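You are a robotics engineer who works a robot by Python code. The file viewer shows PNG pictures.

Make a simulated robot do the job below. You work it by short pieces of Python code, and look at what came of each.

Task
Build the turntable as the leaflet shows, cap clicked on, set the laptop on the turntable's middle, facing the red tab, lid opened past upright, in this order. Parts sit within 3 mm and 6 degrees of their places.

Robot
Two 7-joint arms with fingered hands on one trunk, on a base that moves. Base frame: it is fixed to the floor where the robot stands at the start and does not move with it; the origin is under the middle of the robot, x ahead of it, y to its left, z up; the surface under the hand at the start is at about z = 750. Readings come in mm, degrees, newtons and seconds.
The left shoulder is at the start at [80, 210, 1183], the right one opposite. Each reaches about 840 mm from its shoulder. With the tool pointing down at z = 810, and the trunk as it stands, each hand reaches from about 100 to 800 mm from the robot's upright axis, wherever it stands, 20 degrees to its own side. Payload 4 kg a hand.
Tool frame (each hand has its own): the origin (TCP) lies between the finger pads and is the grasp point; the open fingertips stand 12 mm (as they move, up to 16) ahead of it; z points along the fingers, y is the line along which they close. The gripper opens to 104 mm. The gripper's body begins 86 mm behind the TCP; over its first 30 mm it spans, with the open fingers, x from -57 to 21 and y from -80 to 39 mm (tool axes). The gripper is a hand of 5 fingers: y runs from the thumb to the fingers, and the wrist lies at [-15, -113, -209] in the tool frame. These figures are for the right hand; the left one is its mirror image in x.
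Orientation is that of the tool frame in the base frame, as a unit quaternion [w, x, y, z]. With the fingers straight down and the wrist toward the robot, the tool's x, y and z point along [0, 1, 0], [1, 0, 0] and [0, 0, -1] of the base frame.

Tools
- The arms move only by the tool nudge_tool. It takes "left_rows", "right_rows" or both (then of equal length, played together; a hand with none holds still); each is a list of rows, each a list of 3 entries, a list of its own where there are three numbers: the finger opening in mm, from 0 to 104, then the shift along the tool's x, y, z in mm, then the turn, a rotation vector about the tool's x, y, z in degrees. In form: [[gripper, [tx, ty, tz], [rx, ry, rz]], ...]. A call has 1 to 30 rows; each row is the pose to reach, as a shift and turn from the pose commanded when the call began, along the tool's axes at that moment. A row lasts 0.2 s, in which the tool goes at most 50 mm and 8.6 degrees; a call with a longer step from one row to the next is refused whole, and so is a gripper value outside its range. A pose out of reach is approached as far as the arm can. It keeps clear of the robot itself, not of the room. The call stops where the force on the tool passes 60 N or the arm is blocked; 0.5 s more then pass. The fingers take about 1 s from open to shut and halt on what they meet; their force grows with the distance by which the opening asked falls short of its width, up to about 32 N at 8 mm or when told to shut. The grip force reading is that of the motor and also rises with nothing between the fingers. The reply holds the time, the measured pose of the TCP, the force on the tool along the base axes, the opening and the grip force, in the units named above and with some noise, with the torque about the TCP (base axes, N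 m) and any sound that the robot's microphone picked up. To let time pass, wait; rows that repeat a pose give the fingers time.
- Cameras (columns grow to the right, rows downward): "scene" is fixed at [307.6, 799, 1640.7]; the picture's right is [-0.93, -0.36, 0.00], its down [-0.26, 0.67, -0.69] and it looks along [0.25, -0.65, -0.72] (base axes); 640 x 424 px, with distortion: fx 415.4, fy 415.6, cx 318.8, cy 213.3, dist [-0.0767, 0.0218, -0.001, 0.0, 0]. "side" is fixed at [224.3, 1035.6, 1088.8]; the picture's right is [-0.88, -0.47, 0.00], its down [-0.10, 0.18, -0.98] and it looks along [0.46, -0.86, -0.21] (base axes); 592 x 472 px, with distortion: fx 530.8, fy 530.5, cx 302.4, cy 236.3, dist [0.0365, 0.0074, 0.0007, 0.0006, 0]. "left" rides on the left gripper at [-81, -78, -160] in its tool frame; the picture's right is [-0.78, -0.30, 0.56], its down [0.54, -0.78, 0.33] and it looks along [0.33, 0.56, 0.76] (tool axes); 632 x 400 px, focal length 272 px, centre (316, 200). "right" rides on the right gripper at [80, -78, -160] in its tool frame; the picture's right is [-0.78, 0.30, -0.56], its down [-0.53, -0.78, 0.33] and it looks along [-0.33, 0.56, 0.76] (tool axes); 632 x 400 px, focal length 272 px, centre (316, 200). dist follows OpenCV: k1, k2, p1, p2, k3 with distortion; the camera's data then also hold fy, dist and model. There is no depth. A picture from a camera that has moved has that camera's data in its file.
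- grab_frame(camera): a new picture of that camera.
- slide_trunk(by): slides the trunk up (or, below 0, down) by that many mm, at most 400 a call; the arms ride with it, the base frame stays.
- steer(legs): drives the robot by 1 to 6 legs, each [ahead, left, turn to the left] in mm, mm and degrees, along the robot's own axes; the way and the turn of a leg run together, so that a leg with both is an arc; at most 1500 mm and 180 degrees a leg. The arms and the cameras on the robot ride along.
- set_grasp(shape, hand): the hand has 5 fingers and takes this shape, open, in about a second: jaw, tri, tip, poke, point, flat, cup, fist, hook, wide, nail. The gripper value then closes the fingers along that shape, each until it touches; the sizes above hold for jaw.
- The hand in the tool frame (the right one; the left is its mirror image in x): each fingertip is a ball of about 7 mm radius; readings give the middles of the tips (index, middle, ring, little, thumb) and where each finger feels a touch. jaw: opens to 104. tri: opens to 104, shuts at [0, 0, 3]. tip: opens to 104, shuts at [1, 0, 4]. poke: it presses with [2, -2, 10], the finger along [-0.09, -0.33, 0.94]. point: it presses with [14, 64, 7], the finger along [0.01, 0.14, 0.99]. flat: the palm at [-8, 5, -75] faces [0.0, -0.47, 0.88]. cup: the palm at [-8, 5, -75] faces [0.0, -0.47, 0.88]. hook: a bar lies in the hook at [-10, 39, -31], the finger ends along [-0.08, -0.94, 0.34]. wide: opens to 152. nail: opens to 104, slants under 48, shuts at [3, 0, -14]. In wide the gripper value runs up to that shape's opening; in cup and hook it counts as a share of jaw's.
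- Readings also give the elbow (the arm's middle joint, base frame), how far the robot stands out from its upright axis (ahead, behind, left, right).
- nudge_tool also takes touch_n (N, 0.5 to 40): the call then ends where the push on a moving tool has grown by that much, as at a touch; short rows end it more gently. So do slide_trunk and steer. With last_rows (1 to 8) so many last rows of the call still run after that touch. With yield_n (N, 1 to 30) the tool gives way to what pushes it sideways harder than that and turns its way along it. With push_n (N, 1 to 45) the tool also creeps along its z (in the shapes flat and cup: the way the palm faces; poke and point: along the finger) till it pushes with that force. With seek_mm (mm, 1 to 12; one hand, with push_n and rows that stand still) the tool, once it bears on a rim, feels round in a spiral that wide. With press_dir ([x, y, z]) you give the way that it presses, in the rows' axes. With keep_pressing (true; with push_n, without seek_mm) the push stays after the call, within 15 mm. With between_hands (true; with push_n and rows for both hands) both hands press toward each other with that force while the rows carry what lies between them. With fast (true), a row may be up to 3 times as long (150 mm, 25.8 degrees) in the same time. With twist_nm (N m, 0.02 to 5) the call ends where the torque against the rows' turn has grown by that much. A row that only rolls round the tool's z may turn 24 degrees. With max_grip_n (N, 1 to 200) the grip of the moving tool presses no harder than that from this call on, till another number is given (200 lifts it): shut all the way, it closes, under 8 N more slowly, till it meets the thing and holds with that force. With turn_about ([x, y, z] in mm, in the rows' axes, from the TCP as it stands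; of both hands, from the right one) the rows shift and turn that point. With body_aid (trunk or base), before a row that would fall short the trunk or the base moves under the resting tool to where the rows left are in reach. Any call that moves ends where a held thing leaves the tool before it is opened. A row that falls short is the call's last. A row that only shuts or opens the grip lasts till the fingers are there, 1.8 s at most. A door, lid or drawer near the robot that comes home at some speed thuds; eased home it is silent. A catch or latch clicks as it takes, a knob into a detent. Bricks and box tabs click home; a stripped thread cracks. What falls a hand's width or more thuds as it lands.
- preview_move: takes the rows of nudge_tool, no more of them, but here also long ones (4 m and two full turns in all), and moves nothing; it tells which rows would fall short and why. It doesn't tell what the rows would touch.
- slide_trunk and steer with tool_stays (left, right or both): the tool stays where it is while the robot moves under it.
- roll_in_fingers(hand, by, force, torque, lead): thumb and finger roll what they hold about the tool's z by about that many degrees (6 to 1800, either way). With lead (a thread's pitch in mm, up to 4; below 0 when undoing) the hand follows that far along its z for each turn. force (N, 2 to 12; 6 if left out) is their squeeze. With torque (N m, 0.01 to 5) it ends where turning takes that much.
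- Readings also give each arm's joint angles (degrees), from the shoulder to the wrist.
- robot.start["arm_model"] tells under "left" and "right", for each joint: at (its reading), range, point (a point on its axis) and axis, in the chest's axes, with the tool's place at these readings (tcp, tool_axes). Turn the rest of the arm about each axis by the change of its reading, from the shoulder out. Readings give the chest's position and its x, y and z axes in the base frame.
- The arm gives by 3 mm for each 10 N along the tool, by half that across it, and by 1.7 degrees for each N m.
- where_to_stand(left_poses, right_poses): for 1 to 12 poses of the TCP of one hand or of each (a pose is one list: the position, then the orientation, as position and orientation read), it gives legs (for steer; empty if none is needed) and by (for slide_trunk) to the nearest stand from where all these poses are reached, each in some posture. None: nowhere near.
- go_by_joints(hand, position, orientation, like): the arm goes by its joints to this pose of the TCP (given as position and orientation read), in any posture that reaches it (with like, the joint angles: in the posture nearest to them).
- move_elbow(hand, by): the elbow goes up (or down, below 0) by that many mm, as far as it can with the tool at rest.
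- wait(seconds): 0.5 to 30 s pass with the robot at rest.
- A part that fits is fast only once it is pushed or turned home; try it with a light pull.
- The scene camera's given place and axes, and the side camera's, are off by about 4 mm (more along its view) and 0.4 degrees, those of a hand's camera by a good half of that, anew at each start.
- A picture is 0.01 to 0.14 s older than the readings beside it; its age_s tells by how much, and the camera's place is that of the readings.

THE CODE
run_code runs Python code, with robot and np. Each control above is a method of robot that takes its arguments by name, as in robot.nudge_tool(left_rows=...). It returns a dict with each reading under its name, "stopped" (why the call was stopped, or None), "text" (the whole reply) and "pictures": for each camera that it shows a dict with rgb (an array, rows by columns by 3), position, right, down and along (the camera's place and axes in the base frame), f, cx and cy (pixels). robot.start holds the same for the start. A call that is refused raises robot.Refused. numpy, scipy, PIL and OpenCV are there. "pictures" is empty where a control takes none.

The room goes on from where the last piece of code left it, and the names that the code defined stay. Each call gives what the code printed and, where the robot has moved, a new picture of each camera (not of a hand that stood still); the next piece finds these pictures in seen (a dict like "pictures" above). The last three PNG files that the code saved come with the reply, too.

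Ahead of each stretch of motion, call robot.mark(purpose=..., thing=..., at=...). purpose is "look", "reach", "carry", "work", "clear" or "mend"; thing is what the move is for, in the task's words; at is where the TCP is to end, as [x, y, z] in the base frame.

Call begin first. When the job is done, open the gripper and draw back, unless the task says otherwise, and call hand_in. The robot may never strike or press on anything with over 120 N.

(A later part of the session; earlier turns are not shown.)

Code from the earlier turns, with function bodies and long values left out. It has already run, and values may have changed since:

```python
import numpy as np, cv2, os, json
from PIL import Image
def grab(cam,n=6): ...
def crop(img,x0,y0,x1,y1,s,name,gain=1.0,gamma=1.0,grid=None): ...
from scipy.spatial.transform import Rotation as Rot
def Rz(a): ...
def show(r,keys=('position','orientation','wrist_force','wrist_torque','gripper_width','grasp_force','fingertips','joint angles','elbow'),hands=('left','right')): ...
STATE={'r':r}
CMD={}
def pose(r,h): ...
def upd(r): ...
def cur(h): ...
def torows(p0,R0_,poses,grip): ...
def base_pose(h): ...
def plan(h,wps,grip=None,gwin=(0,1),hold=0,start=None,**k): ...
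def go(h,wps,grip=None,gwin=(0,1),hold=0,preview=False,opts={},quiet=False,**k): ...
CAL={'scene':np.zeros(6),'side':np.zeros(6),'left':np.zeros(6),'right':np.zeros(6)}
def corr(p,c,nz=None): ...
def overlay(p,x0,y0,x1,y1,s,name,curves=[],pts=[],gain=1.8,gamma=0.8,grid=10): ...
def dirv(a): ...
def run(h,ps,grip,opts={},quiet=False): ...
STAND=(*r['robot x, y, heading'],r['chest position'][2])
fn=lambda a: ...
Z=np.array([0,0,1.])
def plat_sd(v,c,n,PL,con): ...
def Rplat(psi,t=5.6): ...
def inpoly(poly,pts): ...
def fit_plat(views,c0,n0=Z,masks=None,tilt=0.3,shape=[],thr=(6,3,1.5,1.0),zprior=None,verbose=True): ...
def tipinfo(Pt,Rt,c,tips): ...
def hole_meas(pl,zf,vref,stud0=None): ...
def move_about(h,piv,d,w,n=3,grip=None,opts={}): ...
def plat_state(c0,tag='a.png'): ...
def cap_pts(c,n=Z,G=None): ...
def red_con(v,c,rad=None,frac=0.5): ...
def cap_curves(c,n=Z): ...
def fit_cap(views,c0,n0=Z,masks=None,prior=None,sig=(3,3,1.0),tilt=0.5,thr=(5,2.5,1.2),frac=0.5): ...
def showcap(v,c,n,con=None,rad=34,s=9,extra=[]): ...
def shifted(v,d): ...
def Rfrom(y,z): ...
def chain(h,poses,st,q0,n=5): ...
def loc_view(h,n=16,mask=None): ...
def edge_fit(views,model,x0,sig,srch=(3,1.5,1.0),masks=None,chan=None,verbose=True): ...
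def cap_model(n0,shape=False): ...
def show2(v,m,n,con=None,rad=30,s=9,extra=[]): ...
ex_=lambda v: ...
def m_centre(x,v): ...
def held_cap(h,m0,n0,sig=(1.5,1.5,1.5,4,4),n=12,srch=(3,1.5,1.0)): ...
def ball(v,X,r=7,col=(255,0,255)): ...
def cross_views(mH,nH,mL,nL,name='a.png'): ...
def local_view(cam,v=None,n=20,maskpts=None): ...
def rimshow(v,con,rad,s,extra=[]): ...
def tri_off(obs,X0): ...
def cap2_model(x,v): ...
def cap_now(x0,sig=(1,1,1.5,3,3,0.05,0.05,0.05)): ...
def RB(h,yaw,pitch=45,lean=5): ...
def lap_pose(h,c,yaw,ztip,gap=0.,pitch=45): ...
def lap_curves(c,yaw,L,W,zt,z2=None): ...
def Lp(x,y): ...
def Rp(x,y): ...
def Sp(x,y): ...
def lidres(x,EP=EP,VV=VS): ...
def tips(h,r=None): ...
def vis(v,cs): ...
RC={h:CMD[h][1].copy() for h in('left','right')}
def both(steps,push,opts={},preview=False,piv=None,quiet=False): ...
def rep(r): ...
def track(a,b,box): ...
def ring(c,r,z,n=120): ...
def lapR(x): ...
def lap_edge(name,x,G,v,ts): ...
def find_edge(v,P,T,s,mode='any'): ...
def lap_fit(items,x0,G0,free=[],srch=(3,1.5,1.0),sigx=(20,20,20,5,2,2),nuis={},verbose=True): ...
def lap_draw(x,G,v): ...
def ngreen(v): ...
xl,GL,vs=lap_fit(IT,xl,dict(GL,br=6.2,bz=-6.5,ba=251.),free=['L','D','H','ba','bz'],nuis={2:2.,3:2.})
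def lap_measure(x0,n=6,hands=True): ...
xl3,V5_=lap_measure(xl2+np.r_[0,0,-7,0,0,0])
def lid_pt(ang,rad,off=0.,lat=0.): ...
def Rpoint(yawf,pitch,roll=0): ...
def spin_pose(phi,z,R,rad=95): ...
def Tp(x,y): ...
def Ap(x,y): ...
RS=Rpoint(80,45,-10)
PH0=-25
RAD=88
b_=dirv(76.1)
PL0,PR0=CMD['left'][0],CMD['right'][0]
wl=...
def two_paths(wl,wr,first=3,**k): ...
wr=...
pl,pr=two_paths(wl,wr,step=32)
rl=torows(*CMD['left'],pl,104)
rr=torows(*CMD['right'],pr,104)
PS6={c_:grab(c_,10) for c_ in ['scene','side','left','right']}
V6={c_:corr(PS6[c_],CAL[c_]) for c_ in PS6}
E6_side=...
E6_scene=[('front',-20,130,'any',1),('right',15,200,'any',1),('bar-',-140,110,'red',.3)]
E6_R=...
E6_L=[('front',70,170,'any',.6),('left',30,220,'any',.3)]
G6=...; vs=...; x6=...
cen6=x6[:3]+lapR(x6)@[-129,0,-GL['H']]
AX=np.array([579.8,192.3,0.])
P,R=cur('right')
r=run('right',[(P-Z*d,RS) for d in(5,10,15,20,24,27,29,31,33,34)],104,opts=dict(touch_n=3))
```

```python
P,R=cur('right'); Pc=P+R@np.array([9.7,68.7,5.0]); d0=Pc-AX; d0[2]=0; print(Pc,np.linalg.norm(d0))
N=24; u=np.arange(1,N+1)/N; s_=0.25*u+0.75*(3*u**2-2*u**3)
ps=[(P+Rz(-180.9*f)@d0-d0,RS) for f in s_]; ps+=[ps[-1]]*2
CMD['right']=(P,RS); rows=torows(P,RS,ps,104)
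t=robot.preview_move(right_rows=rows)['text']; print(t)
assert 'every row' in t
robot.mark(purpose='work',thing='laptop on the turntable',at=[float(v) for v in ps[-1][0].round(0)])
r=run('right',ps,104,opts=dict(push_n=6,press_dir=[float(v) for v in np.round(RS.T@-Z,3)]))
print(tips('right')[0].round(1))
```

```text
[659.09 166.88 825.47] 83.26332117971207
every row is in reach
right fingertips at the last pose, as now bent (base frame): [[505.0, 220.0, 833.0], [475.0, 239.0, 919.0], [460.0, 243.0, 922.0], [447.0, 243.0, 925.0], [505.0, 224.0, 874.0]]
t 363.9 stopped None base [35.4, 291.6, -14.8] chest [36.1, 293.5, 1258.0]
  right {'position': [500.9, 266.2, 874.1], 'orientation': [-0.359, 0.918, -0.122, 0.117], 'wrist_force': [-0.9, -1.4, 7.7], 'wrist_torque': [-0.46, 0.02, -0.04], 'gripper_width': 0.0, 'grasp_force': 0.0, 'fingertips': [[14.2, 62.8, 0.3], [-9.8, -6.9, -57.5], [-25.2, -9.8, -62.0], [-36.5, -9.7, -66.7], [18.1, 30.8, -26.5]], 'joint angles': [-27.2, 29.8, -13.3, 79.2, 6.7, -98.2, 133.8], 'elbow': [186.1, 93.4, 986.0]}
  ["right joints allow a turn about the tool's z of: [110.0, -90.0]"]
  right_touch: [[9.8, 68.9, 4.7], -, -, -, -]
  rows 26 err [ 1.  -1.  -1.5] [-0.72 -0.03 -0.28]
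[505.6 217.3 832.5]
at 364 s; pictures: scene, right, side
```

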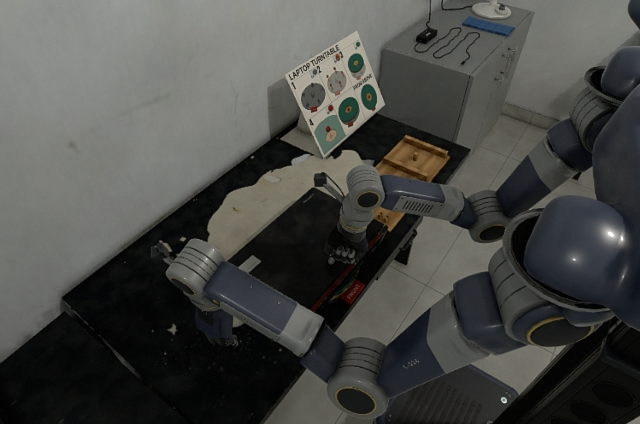

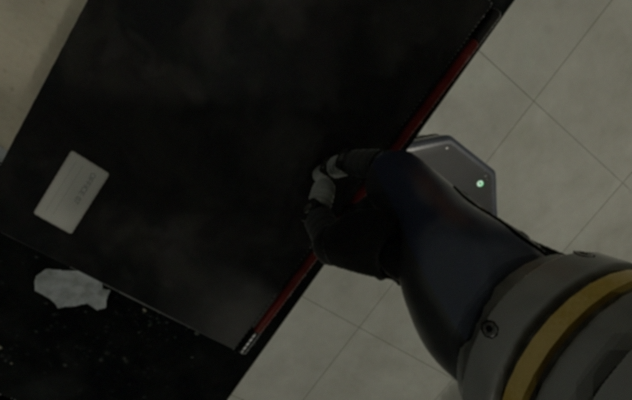

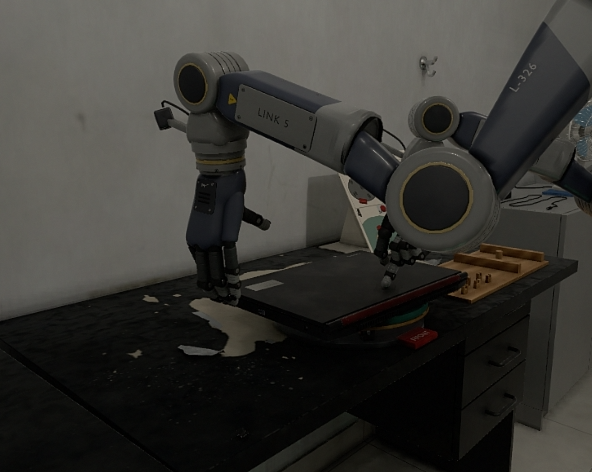

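```python
PS7={c_:grab(c_,10) for c_ in ['scene','side','left','right']}; V7={c_:corr(PS7[c_],CAL[c_]) for c_ in PS7}
def rot_about(x,d):
    x=np.array(x,float); x[:3]=AX+Rz(d)@(x[:3]-AX); x[3]+=d; return x
E7_side=[('front',-170,130,'any',.8),('right',20,60,'any',.6),('left',75,230,'any',.3),('leftb',70,130,'any',1),('bar-',-140,140,'red',.3)]
E7_scene=[('front',-170,130,'any',1),('right',15,60,'any',1),('bar-',20,110,'red',.3)]
E7_R=[('front',90,170,'any',.6),('left',30,230,'any',.3),('bar+',-140,-20,'any',.4),('bar+',95,150,'any',.4)]
E7_L=[('front',70,170,'any',.6),('left',30,220,'any',.3)]
x7,_,vs=lap_fit([(V7['side'],E7_side),(V7['scene'],E7_scene),(V7['right'],E7_R),(V7['left'],E7_L)],rot_about(x6,-3.5),G6,nuis={2:2.,3:2.},srch=(5,3,1.5,1))
print(x7[:3]+lapR(x7)@[-129,0,-GL['H']])
a=crop(V6['side']['rgb'],330,295,445,355,10,'_a.png',gain=4,gamma=0.8); b=crop(V7['side']['rgb'],330,295,445,355,10,'_b.png',gain=4,gamma=0.8); os.remove('_a.png'); os.remove('_b.png')
Image.fromarray(np.vstack([a,b])).save('c.png')
overlay(V7['side'],205,225,475,365,5,'b.png',curves=lap_draw(x7,G6,V7['side']),gain=4,grid=10)
r=upd(robot.wait(seconds=0.5)); show(r,hands=('right',))
```

```text
pose [702.99 156.55 821.75 -16.68  -0.1    0.09] sd [0.18 0.41 0.18 0.08 0.07 0.05] {} nuis [ 0.3 -1.7 -3.6 -0.2 -0.   0.2  0.2  0.4 -0.2 -0.  -0.   0.1]
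[(0, 'front', 26, 0.02, 0.2), (0, 'right', 4, -0.07, 0.49), (0, 'left', 15, 0.08, 0.08), (0, 'leftb', 6, -0.0, 0.04), (0, 'bar-', 28, -0.09, 0.12), (1, 'front', 30, -0.0, 0.05), (1, 'right', 4, -0.05, 0.08), (1, 'bar-', 9, -0.12, 0.06), (2, 'front', 4, 0.03, 0.13), (2, 'left', 18, -0.03, 0.34), (2, 'bar+', 3, -0.19, 0.25), (3, 'front', 10, 0.01, 0.07), (3, 'left', 19, -0.02, 0.19)]
[579.48 193.61 797.74]
t 364.4 stopped None base [35.4, 291.6, -14.8] chest [36.1, 293.5, 1258.0]
  right {'position': [501.0, 266.4, 874.1], 'orientation': [-0.359, 0.918, -0.122, 0.117], 'wrist_force': [-0.5, -1.4, 6.8], 'wrist_torque': [-0.44, 0.07, -0.07], 'gripper_width': 0.0, 'grasp_force': 0.1, 'fingertips': [[14.2, 62.8, 0.3], [-9.8, -6.9, -57.5], [-25.2, -9.8, -62.0], [-36.5, -9.7, -66.7], [18.1, 30.8, -26.5]], 'joint angles': [-27.2, 29.8, -13.3, 79.3, 6.8, -98.1, 133.8], 'elbow': [186.1, 93.4, 986.0]}
  right_touch: [[10.1, 68.4, 4.8], -, -, -, -]
at 364 s; pictures: scene, side, c.png, b.png
```

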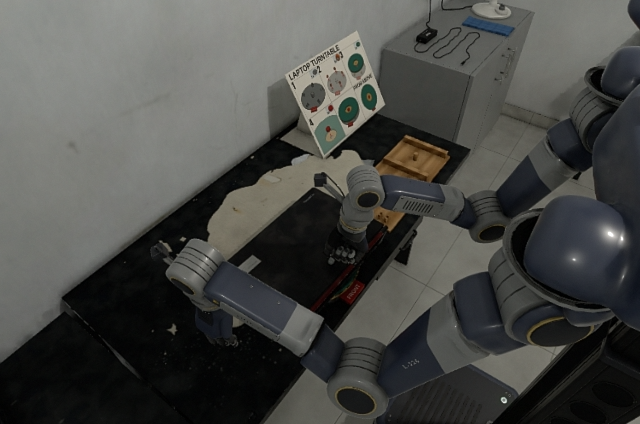

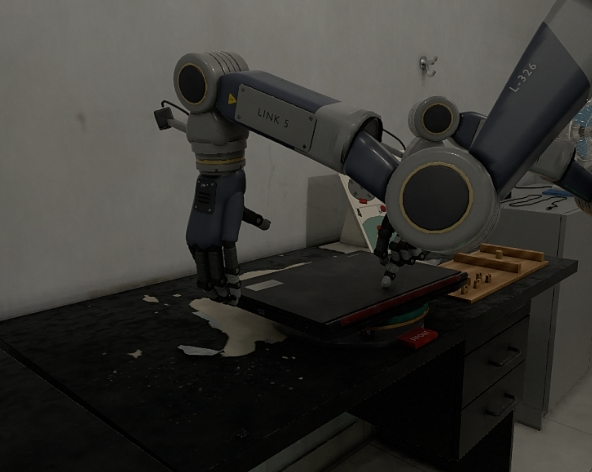

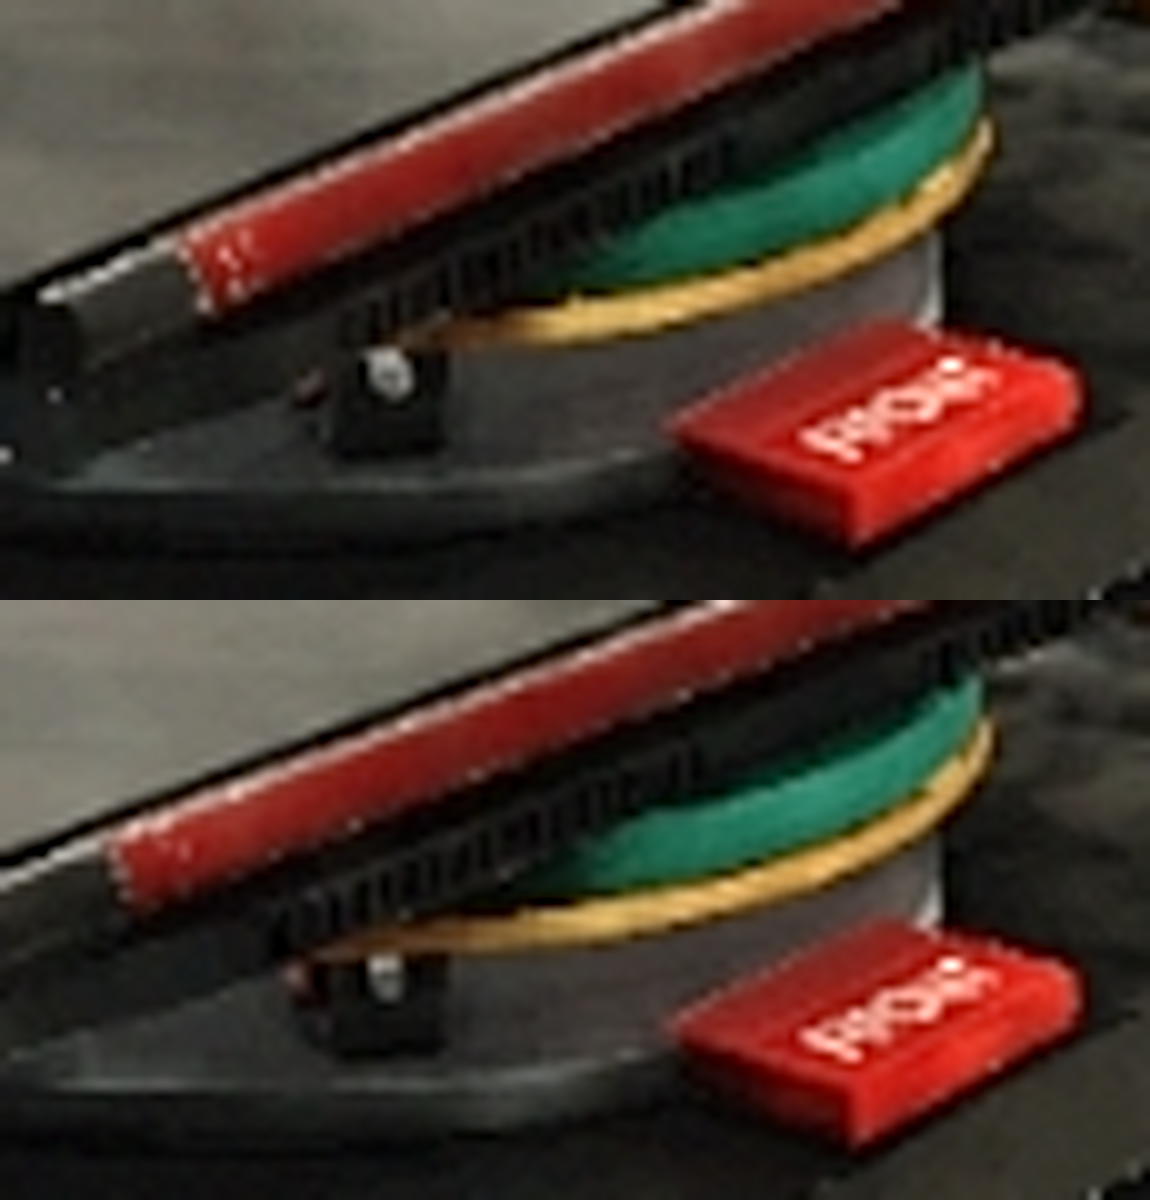

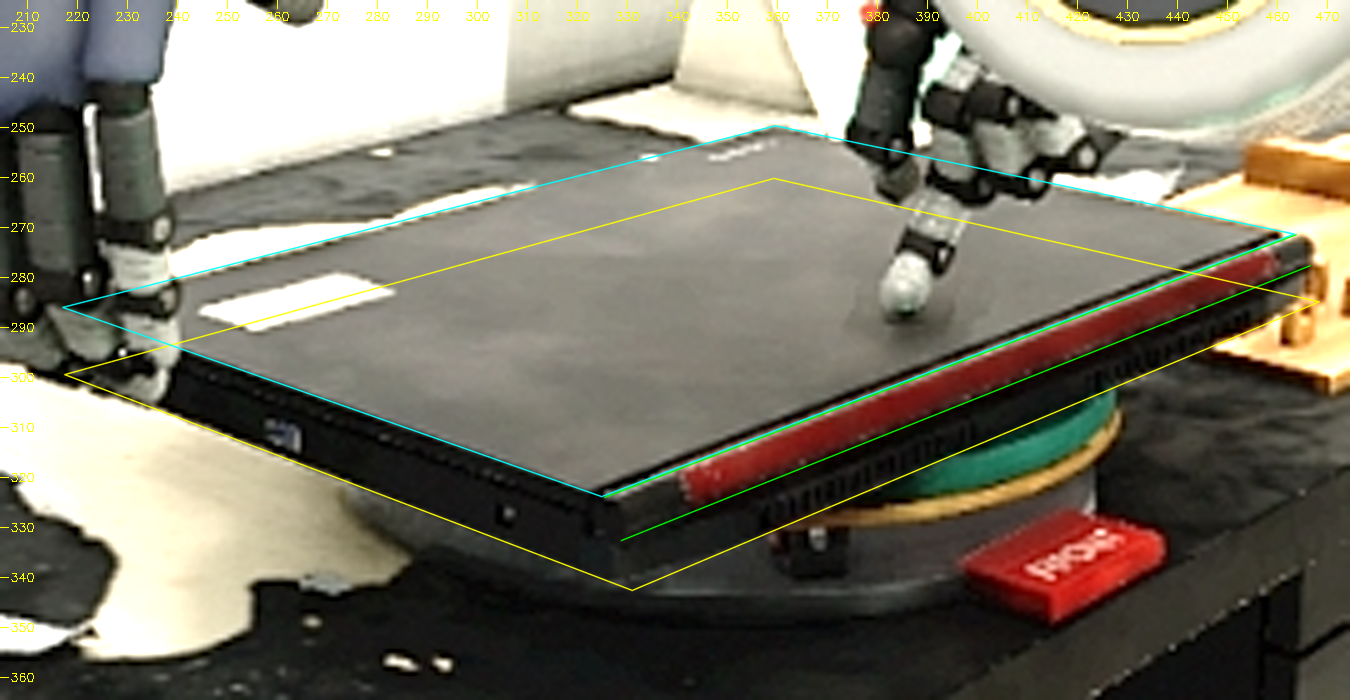

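```python
TIP=np.array([14,63,0.3])
def push_pose(yawlap,R,a=137.5,b=-155,z=811): return AX+Rz(yawlap)@np.array([a,b,0])+Z*z-R@TIP,R
Y0=x7[3]
def Rpush(f): return Rpoint(88-33*f,48-6*f,-3-17*f)
q0=np.array(STATE['r']['right_joint angles'])
chain('right',[cur('right'),push_pose(Y0,Rpush(0),150,z=845)]+[push_pose(Y0-178*f,Rpush(f)) for f in np.linspace(0,1,7)],STAND,q0)
P,R=cur('right')
W=[(P+Z*14+dirv(-50)*14,RS),push_pose(Y0,Rpush(0),130,-140,z=848),push_pose(Y0,Rpush(0),152,z=836),push_pose(Y0,Rpush(0),148,z=812)]
CMD['right']=(P-Z*1.5,RS)
rows,ps,_=plan('right',W,step=35)
for P_,R_ in ps: print((Rz(-Y0)@(P_+R_@TIP-AX)).round(0),end=' ')
go('right',W+[push_pose(Y0-178*f,Rpush(f)) for f in np.linspace(0,1,13)],preview=True,step=48)
```

```text
right [-36.  30.  -1.  78.   1. -98. 130.] e 0.0 marg 17.0 elbow [180. 116. 988.] wrist [ 439.  220. 1100.]
   right [ -8.  79.   9.   2.  -5. -72.  97.] e 53.1 marg 0.0 elbow [ 345.   37. 1180.] wrist [ 641.   -4. 1151.]
   right [ -8.  73.  10.   2.  -5. -70.  97.] e 23.3 marg 0.0 elbow [ 337.   41. 1154.] wrist [ 630.    3. 1098.]
   right [-16.  40.  21.  61.  -8. -95.  91.] e 0.0 marg 20.0 elbow [ 234.   81. 1016.] wrist [ 513.  -12. 1082.]
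   right [ -35.   20.   35.   91.   -6. -101.   96.] e 0.0 marg 14.0 elbow [135. 111. 971.] wrist [ 403.   27. 1080.]
   right [-52.   3.  30. 107.   0. -99. 123.] e 0.0 marg 16.0 elbow [ 50.  76. 958.] wrist [ 324.  112. 1077.]
   right [-60.   5.  13. 104.  -6. -97. 149.] e 0.0 marg 18.0 elbow [ 58.  77. 958.] wrist [ 294.  222. 1074.]
   right [-82.  23.  29.  85. -20. -92. 157.] e 0.0 marg 15.0 elbow [ 87. 165. 975.] wrist [ 319.  331. 1071.]
   right [-86.  52.  60.  55. -52. -73. 153.] e 0.0 marg 19.0 elbow [ 115.  291. 1064.] wrist [ 390.  411. 1067.]
[-67.  -4. 846.] [-50. -15. 846.] [-29. -30. 847.] [ -2. -48. 847.] [ 27. -68. 847.] [ 57. -89. 848.] [  87. -110.  848.] [ 113. -129.  848.] [ 138. -145.  847.] [ 152. -155.  833.] [ 148. -155.  812.] 24 right hand would fall short: row 8 (row 8: joint 4 at its end (1 is at the shoulder); short by 6.0 mm and 0.0 degrees; another posture of the arm reaches the last pose; with body_aid the robot looks for a place from which the rows are in reach)
right fingertips at the last pose, as now bent (base frame): [[485.0, 379.0, 811.0], [453.0, 412.0, 892.0], [439.0, 420.0, 894.0], [427.0, 425.0, 894.0], [482.0, 385.0, 852.0]]
at 364 s; pictures: scene, side
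```

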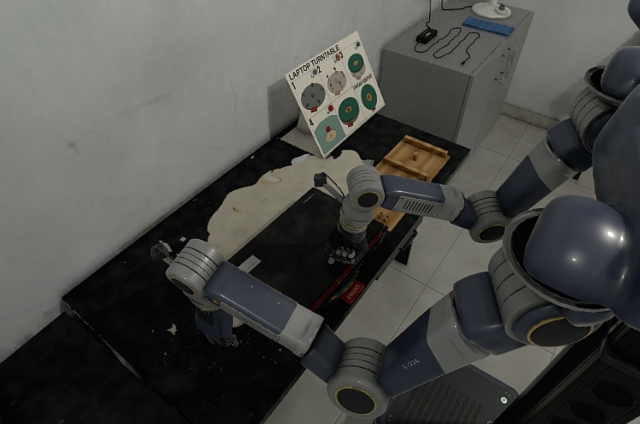

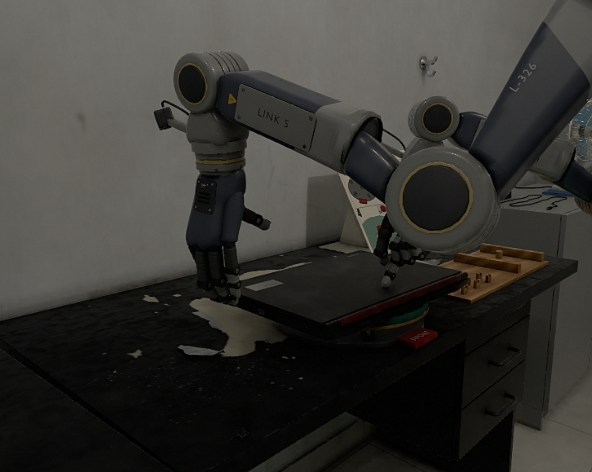

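```python
def push_pose(yawlap,R,a=137.5,b=-158,z=814): return AX+Rz(yawlap)@np.array([a,b,0])+Z*z-R@TIP,R
KN=np.array([[-10,24,-33],[-27,22,-37],[-42,16,-45],[-10,35,-68],[-50,28,-75],[18,31,-26.]])
def Rpush(f): return Rpoint(92-37*f,58-16*f,-30+10*f)
chain('right',[cur('right'),push_pose(Y0,Rpush(0),152,z=842)]+[push_pose(Y0-178*f,Rpush(f)) for f in np.linspace(0,1,7)],STAND,q0)
for f in(0,0.5,1):
    P_,R_=push_pose(Y0-178*f,Rpush(f)); print(f,'knuckles over lid',((P_+KN@R_.T)[:,2]-10-824.5).round(0),'finger dir in laptop frame',(Rz(-(Y0-178*f))@R_@np.array([0,0.14,0.99])).round(2))
W=[(P+Z*14+dirv(-50)*14,RS),push_pose(Y0,Rpush(0),128,-140,z=847),push_pose(Y0,Rpush(0),153,z=836),push_pose(Y0,Rpush(0),149,z=815)]
rows,ps,_=plan('right',W,step=35)
for P_,R_ in ps: print((Rz(-Y0)@(P_+R_@TIP-AX)).round(0),end=' ')
go('right',W+[push_pose(Y0-178*f,Rpush(f)) for f in np.linspace(0,1,13)],preview=True,step=48)
```

```text
right [-36.  30.  -1.  78.   1. -98. 130.] e 0.0 marg 17.0 elbow [180. 116. 988.] wrist [ 439.  220. 1100.]
   right [-12.  50.   3.  44.  -6. -77.  73.] e 0.0 marg 38.0 elbow [ 275.   58. 1052.] wrist [ 571.   29. 1093.]
   right [-13.  46.   6.  45.  -8. -74.  73.] e 0.0 marg 41.0 elbow [ 260.   66. 1037.] wrist [ 557.   33. 1065.]
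   right [-17.  27.  14.  76.  -7. -86.  74.] e 0.0 marg 29.0 elbow [174.  79. 982.] wrist [ 456.   17. 1067.]
   right [-28.   9.  18.  99.  -5. -92.  88.] e 0.0 marg 23.0 elbow [ 81.  81. 959.] wrist [ 360.   55. 1068.]
   right [-38.  -3.   7. 110.  -7. -94. 117.] e 0.0 marg 21.0 elbow [ 25.  58. 959.] wrist [ 293.  137. 1069.]
   right [-49.   4.  -4. 104. -11. -97. 146.] e 0.0 marg 18.0 elbow [ 58.  68. 958.] wrist [ 275.  242. 1070.]
   right [-79.  23.  23.  84. -21. -93. 156.] e 0.0 marg 16.0 elbow [ 93. 161. 974.] wrist [ 311.  343. 1070.]
   right [-85.  52.  59.  54. -51. -73. 153.] e 0.0 marg 19.0 elbow [ 117.  291. 1064.] wrist [ 391.  414. 1070.]
0 knuckles over lid [19. 19. 25. 44. 42. 18.] finger dir in laptop frame [ 0.04  0.43 -0.9 ]
0.5 knuckles over lid [21. 21. 26. 42. 40. 19.] finger dir in laptop frame [-0.5   0.2  -0.84]
1 knuckles over lid [23. 23. 28. 39. 38. 20.] finger dir in laptop frame [-0.41 -0.5  -0.76]
[-67.  -4. 846.] [-46. -18. 847.] [-19. -36. 849.] [ 11. -58. 850.] [ 43. -82. 850.] [  75. -105.  849.] [ 106. -126.  848.] [ 134. -144.  846.] [ 153. -158.  836.] [ 149. -158.  815.] 24 every row is in reach
right fingertips at the last pose, as now bent (base frame): [[486.0, 382.0, 814.0], [453.0, 415.0, 895.0], [440.0, 423.0, 897.0], [427.0, 427.0, 897.0], [483.0, 388.0, 855.0]]
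at 364 s; pictures: scene, side
```

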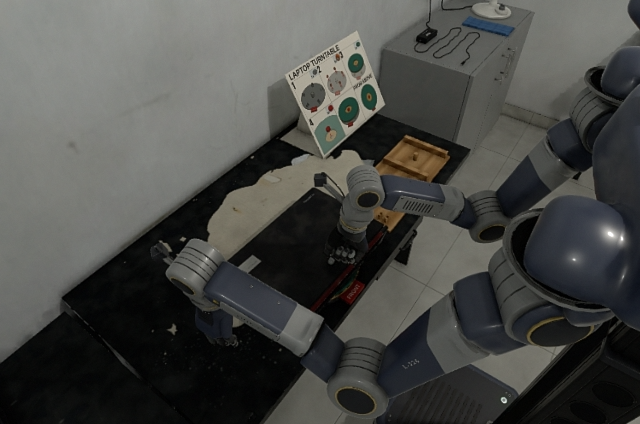

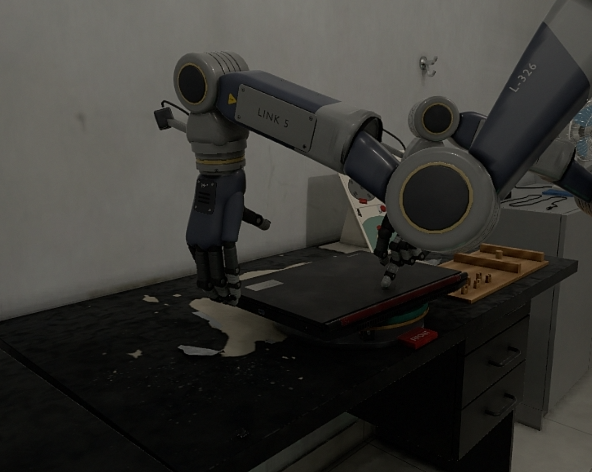

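```python
robot.mark(purpose='reach',thing='laptop',at=[float(v) for v in W[-1][0].round(0)])
r=go('right',W,step=35)
print((Rz(-Y0)@(tips('right')[0]-AX)).round(1))
robot.mark(purpose='work',thing='laptop on the turntable',at=[float(v) for v in push_pose(Y0-10,Rpush(10/178))[0].round(0)])
ps=[push_pose(Y0,Rpush(0),a=142)]+[push_pose(Y0-d,Rpush(d/178)) for d in(0.5,2,4,6,8,10)]
r=run('right',ps,104,opts=dict(touch_n=10))
F=np.array(r['right_wrist_force']); Pt=tips('right')[0]-AX; print('torque on laptop',np.cross(Pt/1000,-F)[2])
```

```text
t 366.7 stopped None base [35.4, 291.6, -14.8] chest [39.0, 293.1, 1258.5]
  right {'position': [646.8, 48.4, 838.3], 'orientation': [-0.255, 0.951, 0.143, 0.101], 'wrist_force': [-0.4, 0.7, -0.2], 'wrist_torque': [0.0, 0.02, -0.02], 'gripper_width': 96.3, 'grasp_force': 0.0, 'fingertips': [[12.5, 61.6, 0.3], [-9.8, -6.9, -57.5], [-25.2, -9.8, -62.0], [-36.5, -9.7, -66.7], [18.1, 30.8, -26.5]], 'joint angles': [-4.8, 49.0, -14.7, 41.8, 5.9, -72.8, 78.6], 'elbow': [265.6, 29.2, 1046.4]}
  ["right joints allow a turn about the tool's z of: [30.0, -110.0]"]
  rows 10 err [ 3.1  1.3 -2.2] [-0.18 -0.04  0.08]
[ 149.7 -155.6  813.3]
t 368.9 stopped None base [35.4, 291.6, -14.8] chest [39.0, 292.8, 1258.2]
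  right {'position': [599.3, 39.4, 839.8], 'orientation': [-0.262, 0.952, 0.121, 0.107], 'wrist_force': [0.7, -1.0, 1.0], 'wrist_torque': [-0.09, -0.04, 0.05], 'gripper_width': 0.0, 'grasp_force': 0.0, 'fingertips': [[12.6, 63.5, -0.4], [-9.8, -6.9, -57.5], [-25.2, -9.8, -62.0], [-36.5, -9.7, -66.7], [18.1, 30.8, -26.5]], 'joint angles': [-0.3, 38.9, -16.4, 59.2, 5.4, -80.0, 80.3], 'elbow': [221.9, 19.2, 1013.8]}
  ["right joints allow a turn about the tool's z of: [50.0, -130.0]"]
  right_touch: [[8.6, 57.7, -7.9], -, -, -, -]
  rows 7 err [-1.2  0.  -0.5] [-0.04 -0.    0.12]
torque on laptop -0.09313656043027338
at 369 s; pictures: scene, right, side
```

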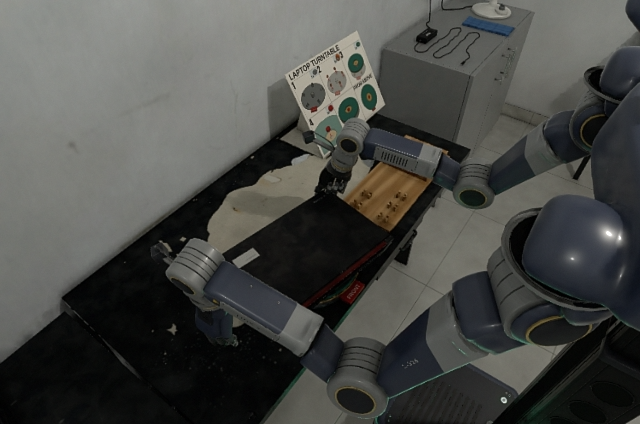

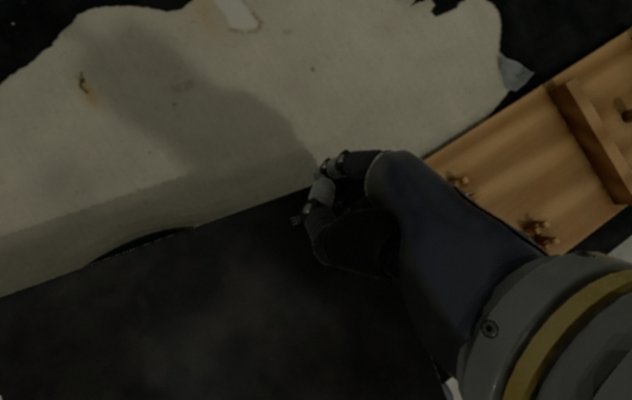

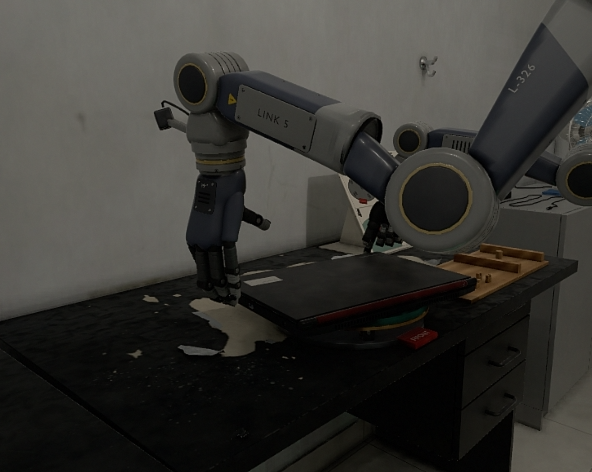

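```python
PS8={c_:grab(c_,8) for c_ in ['scene','side','left']}; V8={c_:corr(PS8[c_],CAL[c_]) for c_ in PS8}
E8_side=[('front',-150,130,'any',.8),('right',60,200,'any',.6),('left',75,230,'any',.3),('leftb',40,100,'any',1),('bar-',-140,140,'red',.3)]
E8_scene=[('front',-120,150,'any',1),('right',70,220,'any',1),('bar-',-140,110,'red',.3)]
x8,_,vs=lap_fit([(V8['side'],E8_side),(V8['scene'],E8_scene),(V8['left'],E7_L)],rot_about(x7,-10.5),G6,nuis={2:2.},srch=(5,3,1.5,1))
print(x8[:3]+lapR(x8)@[-129,0,-GL['H']])
print('tab shift px',track(V6['side'],V8['side'],(398,330,440,351)),track(V6['scene'],V8['scene'],(343,286,364,304)))
overlay(V8['side'],205,225,495,365,4,'b.png',curves=lap_draw(x8,G6,V8['side']),gain=4,grid=10)
print('tip in laptop frame',(Rz(-x8[3])@(tips('right')[0]-AX)).round(1))
```

```text
pose [694.91 136.25 821.9  -26.46  -0.08   0.13] sd [0.2  0.33 0.18 0.1  0.06 0.04] {} nuis [ 0.5  0.7 -0.3  0.1 -0.1  0. ]
[(0, 'front', 24, -0.01, 0.26), (0, 'right', 14, 0.02, 0.09), (0, 'left', 14, -0.02, 0.03), (0, 'leftb', 6, 0.18, 0.24), (0, 'bar-', 28, -0.07, 0.13), (1, 'front', 27, 0.01, 0.05), (1, 'right', 13, -0.02, 0.11), (1, 'bar-', 25, -0.0, 0.08), (2, 'front', 10, 0.0, 0.05), (2, 'left', 19, -0.0, 0.19)]
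[579.47 193.75 797.95]
tab shift px [-0.13  0.15] [-0.08 -0.24]
tip in laptop frame [ 135.2 -160.4  813.5]
at 369 s; pictures: b.png
```

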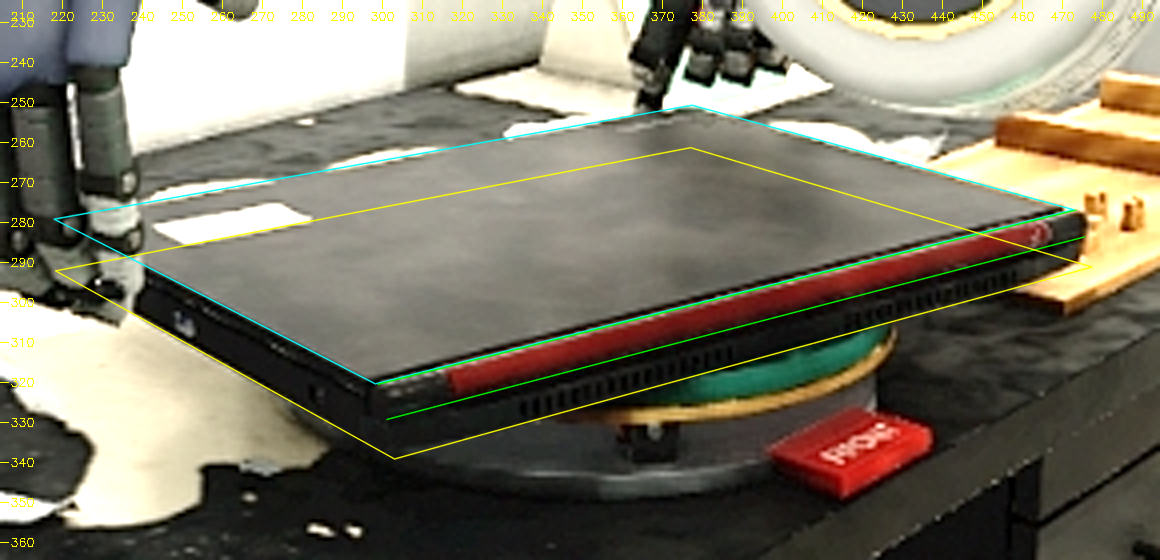

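```python
N=29; u=np.arange(1,N+1)/N; s_=0.3*u+0.7*(3*u**2-2*u**3)
DEND=Y0-(-193.5)
ps=[push_pose(Y0-(10+(DEND-10)*f),Rpush((10+(DEND-10)*f)/178)) for f in s_]
rows=torows(*base_pose('right'),ps,104); t=robot.preview_move(right_rows=rows)['text']; assert 'every row' in t,t
robot.mark(purpose='work',thing='laptop on the turntable',at=[float(v) for v in ps[-1][0].round(0)])
r=run('right',ps,104)
PS9={c_:grab(c_,12) for c_ in ['scene','side','left','right']}; V9={c_:corr(PS9[c_],CAL[c_]) for c_ in PS9}
x9=rot_about(x8,-193.5-x8[3])
overlay(V9['side'],205,225,495,365,4,'b.png',curves=lap_draw(x9,G6,V9['side']),gain=4,grid=10)
overlay(V9['scene'],200,160,410,350,5,'a.png',curves=lap_draw(x9,G6,V9['scene']),gain=4,grid=10)
overlay(V9['right'],0,0,632,400,2,'r.png',curves=lap_draw(x9,G6,V9['right']),gain=4,grid=50)
```

```text
t 375.2 stopped None base [35.4, 291.6, -14.8] chest [37.2, 294.3, 1259.0]
  right {'position': [487.1, 430.5, 853.3], 'orientation': [-0.334, 0.883, -0.233, 0.232], 'wrist_force': [-2.0, 0.9, 0.2], 'wrist_torque': [0.02, 0.03, -0.04], 'gripper_width': 96.2, 'grasp_force': 0.0, 'fingertips': [[13.7, 61.7, 1.5], [-9.8, -6.9, -57.5], [-25.2, -9.8, -62.0], [-36.5, -9.7, -66.7], [18.1, 30.8, -26.5]], 'joint angles': [-58.7, 40.0, -5.1, 56.5, -10.4, -85.5, 172.7], 'elbow': [184.4, 193.5, 1016.6]}
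  ["right joints allow a turn about the tool's z of: [130.0, -270.0]"]
  right_touch: [[20.3, 57.9, -1.1], -, -, -, -]
  rows 29 err [-1.1  2.5 -1.2] [ 0.11 -0.06  0.14]
at 375 s; pictures: scene, right, side, b.png, a.png, r.png
```

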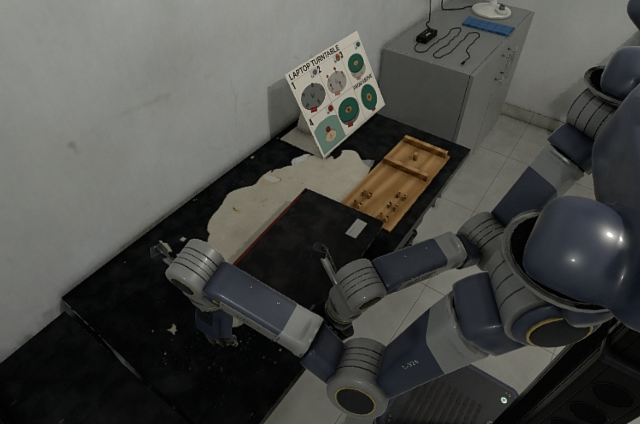

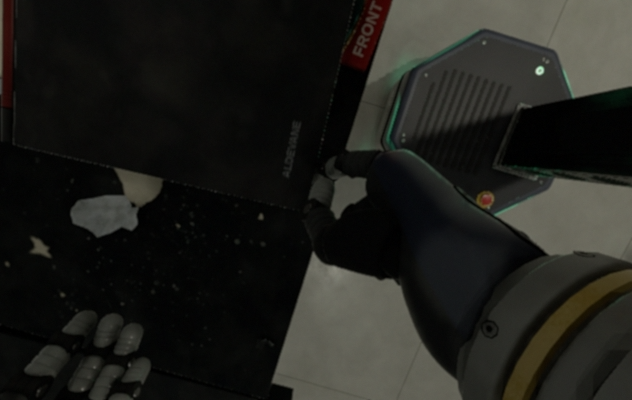

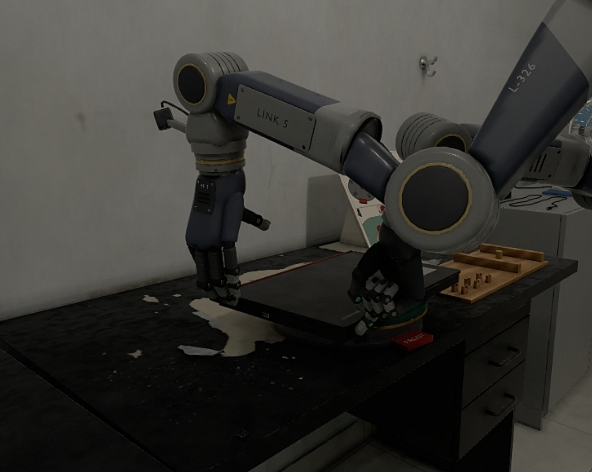

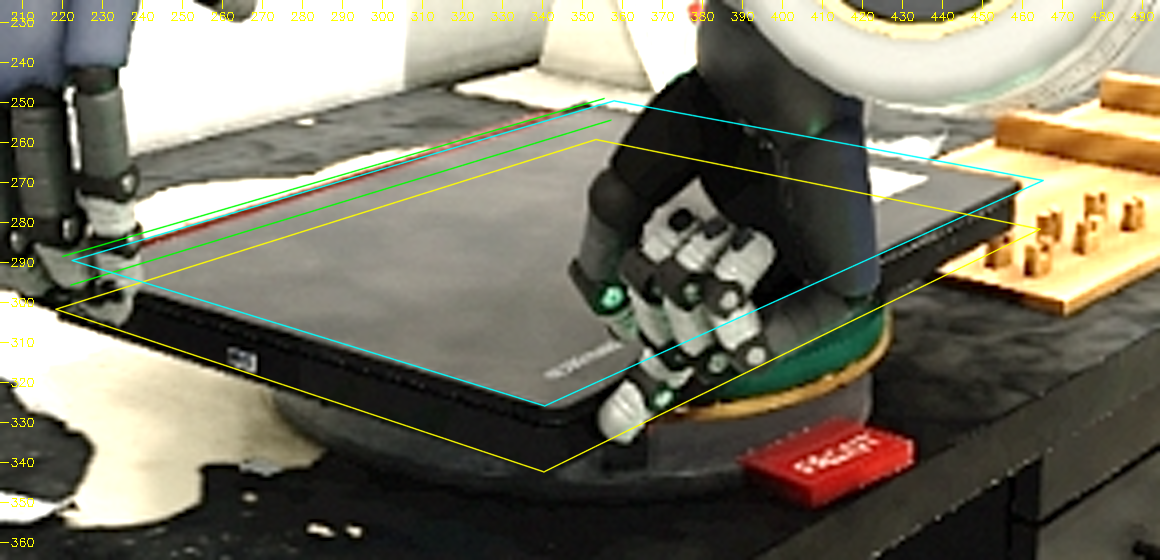

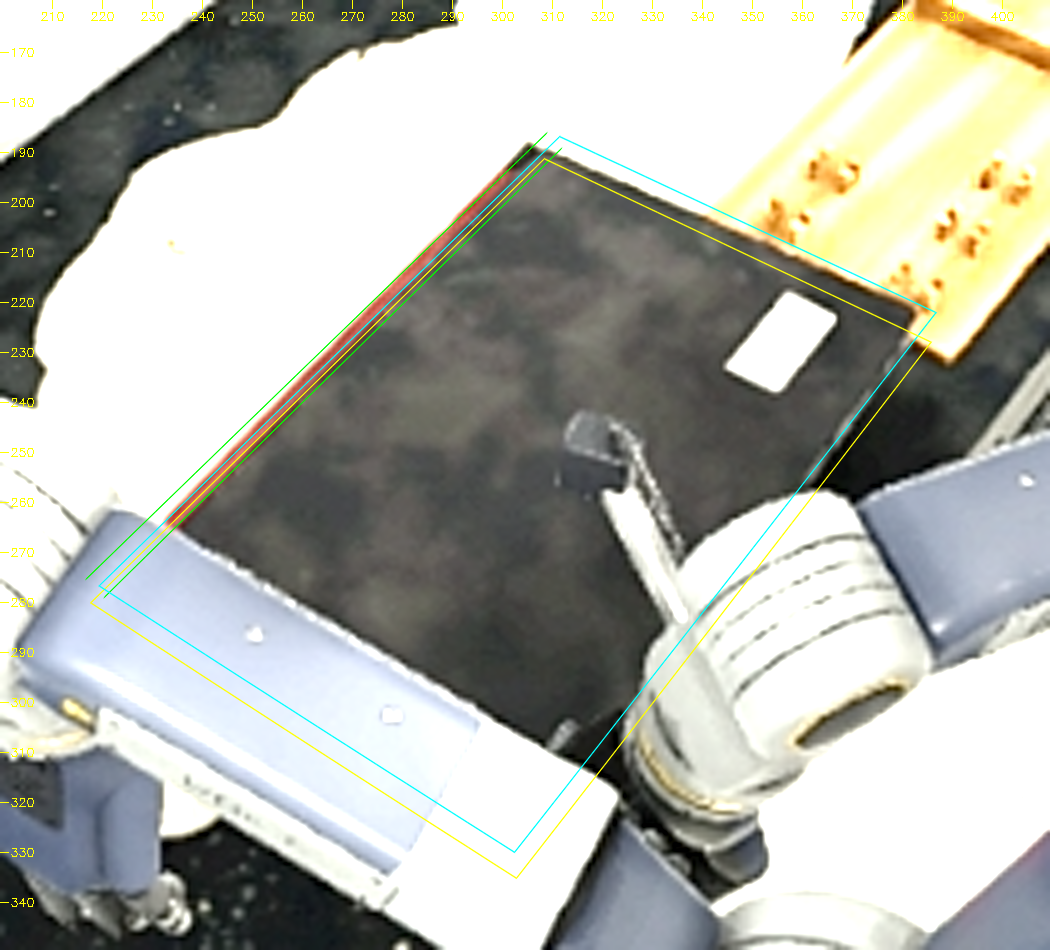

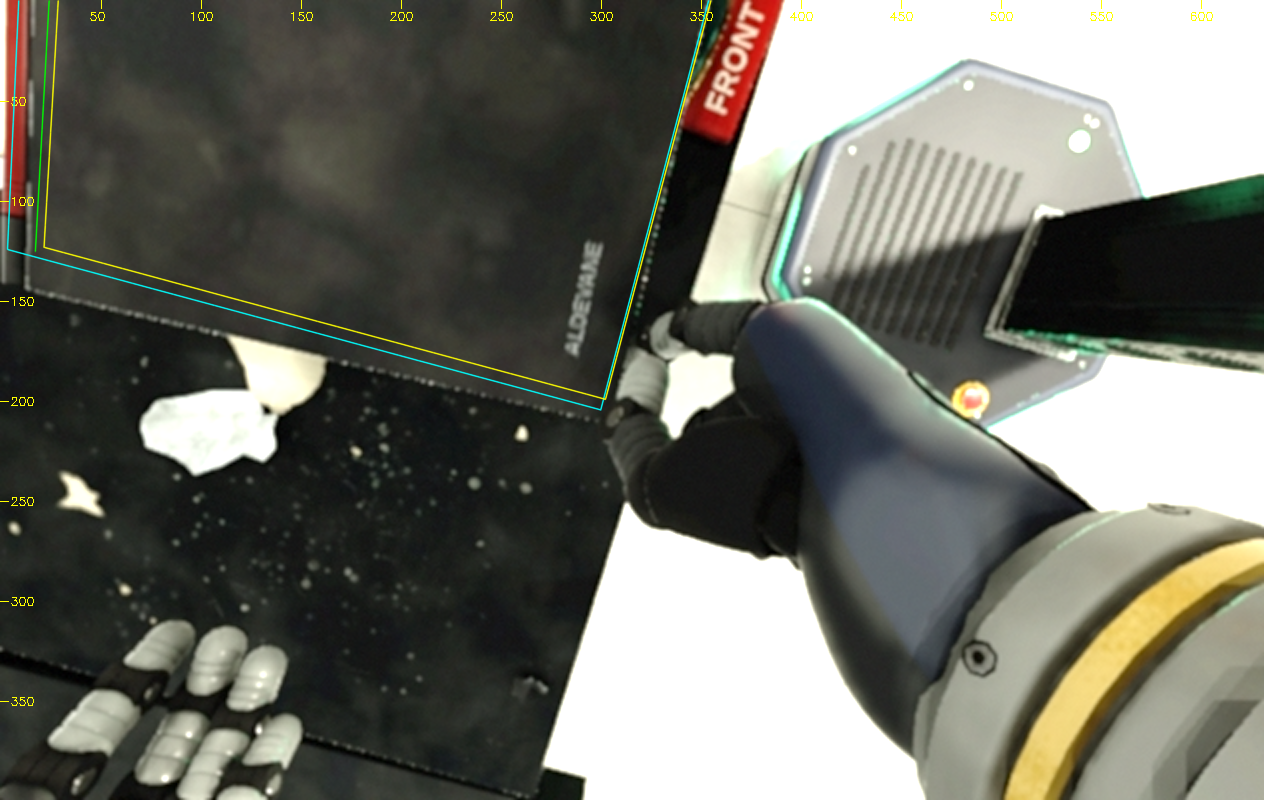

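```python
a=crop(V6['side']['rgb'],265,295,445,358,7,'_a.png',gain=4.5,gamma=0.8,grid=10); b=crop(V9['side']['rgb'],265,295,445,358,7,'_b.png',gain=4.5,gamma=0.8,grid=10); os.remove('_a.png'); os.remove('_b.png')
Image.fromarray(np.vstack([a,b])).save('c.png')
E9_side=[('right',20,210,'any',.3),('rightb',170,235,'any',1),('left',10,45,'any',1),('bar-',-100,100,'any',.5),('frontb',100,170,'any',1),('front',100,170,'any',.3)]
E9_scene=[('left',15,230,'any',1),('bar-',-120,150,'any',.8),('front',70,170,'any',.3)]
E9_R=[('front',-170,-20,'any',.4),('right',20,230,'any',.4)]
E9_L=[('right',30,220,'any',.3)]
x9i=x9+np.r_[dirv(75)*8,1.0,0,0]
overlay(V9['left'],300,150,632,400,4,'l.png',curves=lap_draw(x9i,G6,V9['left']),gain=4,grid=20)
x9,_,vs=lap_fit([(V9['side'],E9_side),(V9['scene'],E9_scene),(V9['right'],E9_R),(V9['left'],E9_L)],x9i,G6,nuis={2:2.,3:2.},srch=(4,3,1.5,1))
print(x9[:3]+lapR(x9)@[-129,0,-GL['H']])
a=overlay(V9['scene'],200,170,400,350,4,None,curves=lap_draw(x9,G6,V9['scene']),gain=4,grid=10)
b=overlay(V9['side'],205,205,475,385,4,None,curves=lap_draw(x9,G6,V9['side']),gain=4,grid=10)
Image.fromarray(np.hstack([a,b])).save('d.png')
```

```text
pose [ 459.18  222.32  821.17 -191.17    0.42   -0.05] sd [0.33 0.63 0.31 0.12 0.15 0.07] {} nuis [ 2.1 -1.7 -0.3 -0.1 -0.1 -0.2  0.1  0.7 -0.3  0.1 -0.1 -0.1]
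[(0, 'right', 14, -0.1, 0.24), (0, 'rightb', 6, 0.07, 0.07), (0, 'left', 3, -0.24, 0.15), (0, 'bar-', 5, -1.45, 0.05), (0, 'frontb', 7, 0.08, 0.08), (0, 'front', 5, 0.89, 0.08), (1, 'left', 21, -0.01, 0.11), (1, 'bar-', 24, -0.06, 0.17), (1, 'front', 6, 0.54, 0.13), (2, 'front', 9, -0.02, 0.42), (2, 'right', 13, 0.03, 0.52), (3, 'right', 17, -0.06, 0.17)]
[585.91 197.32 798.34]
at 375 s; pictures: c.png, l.png, d.png
```

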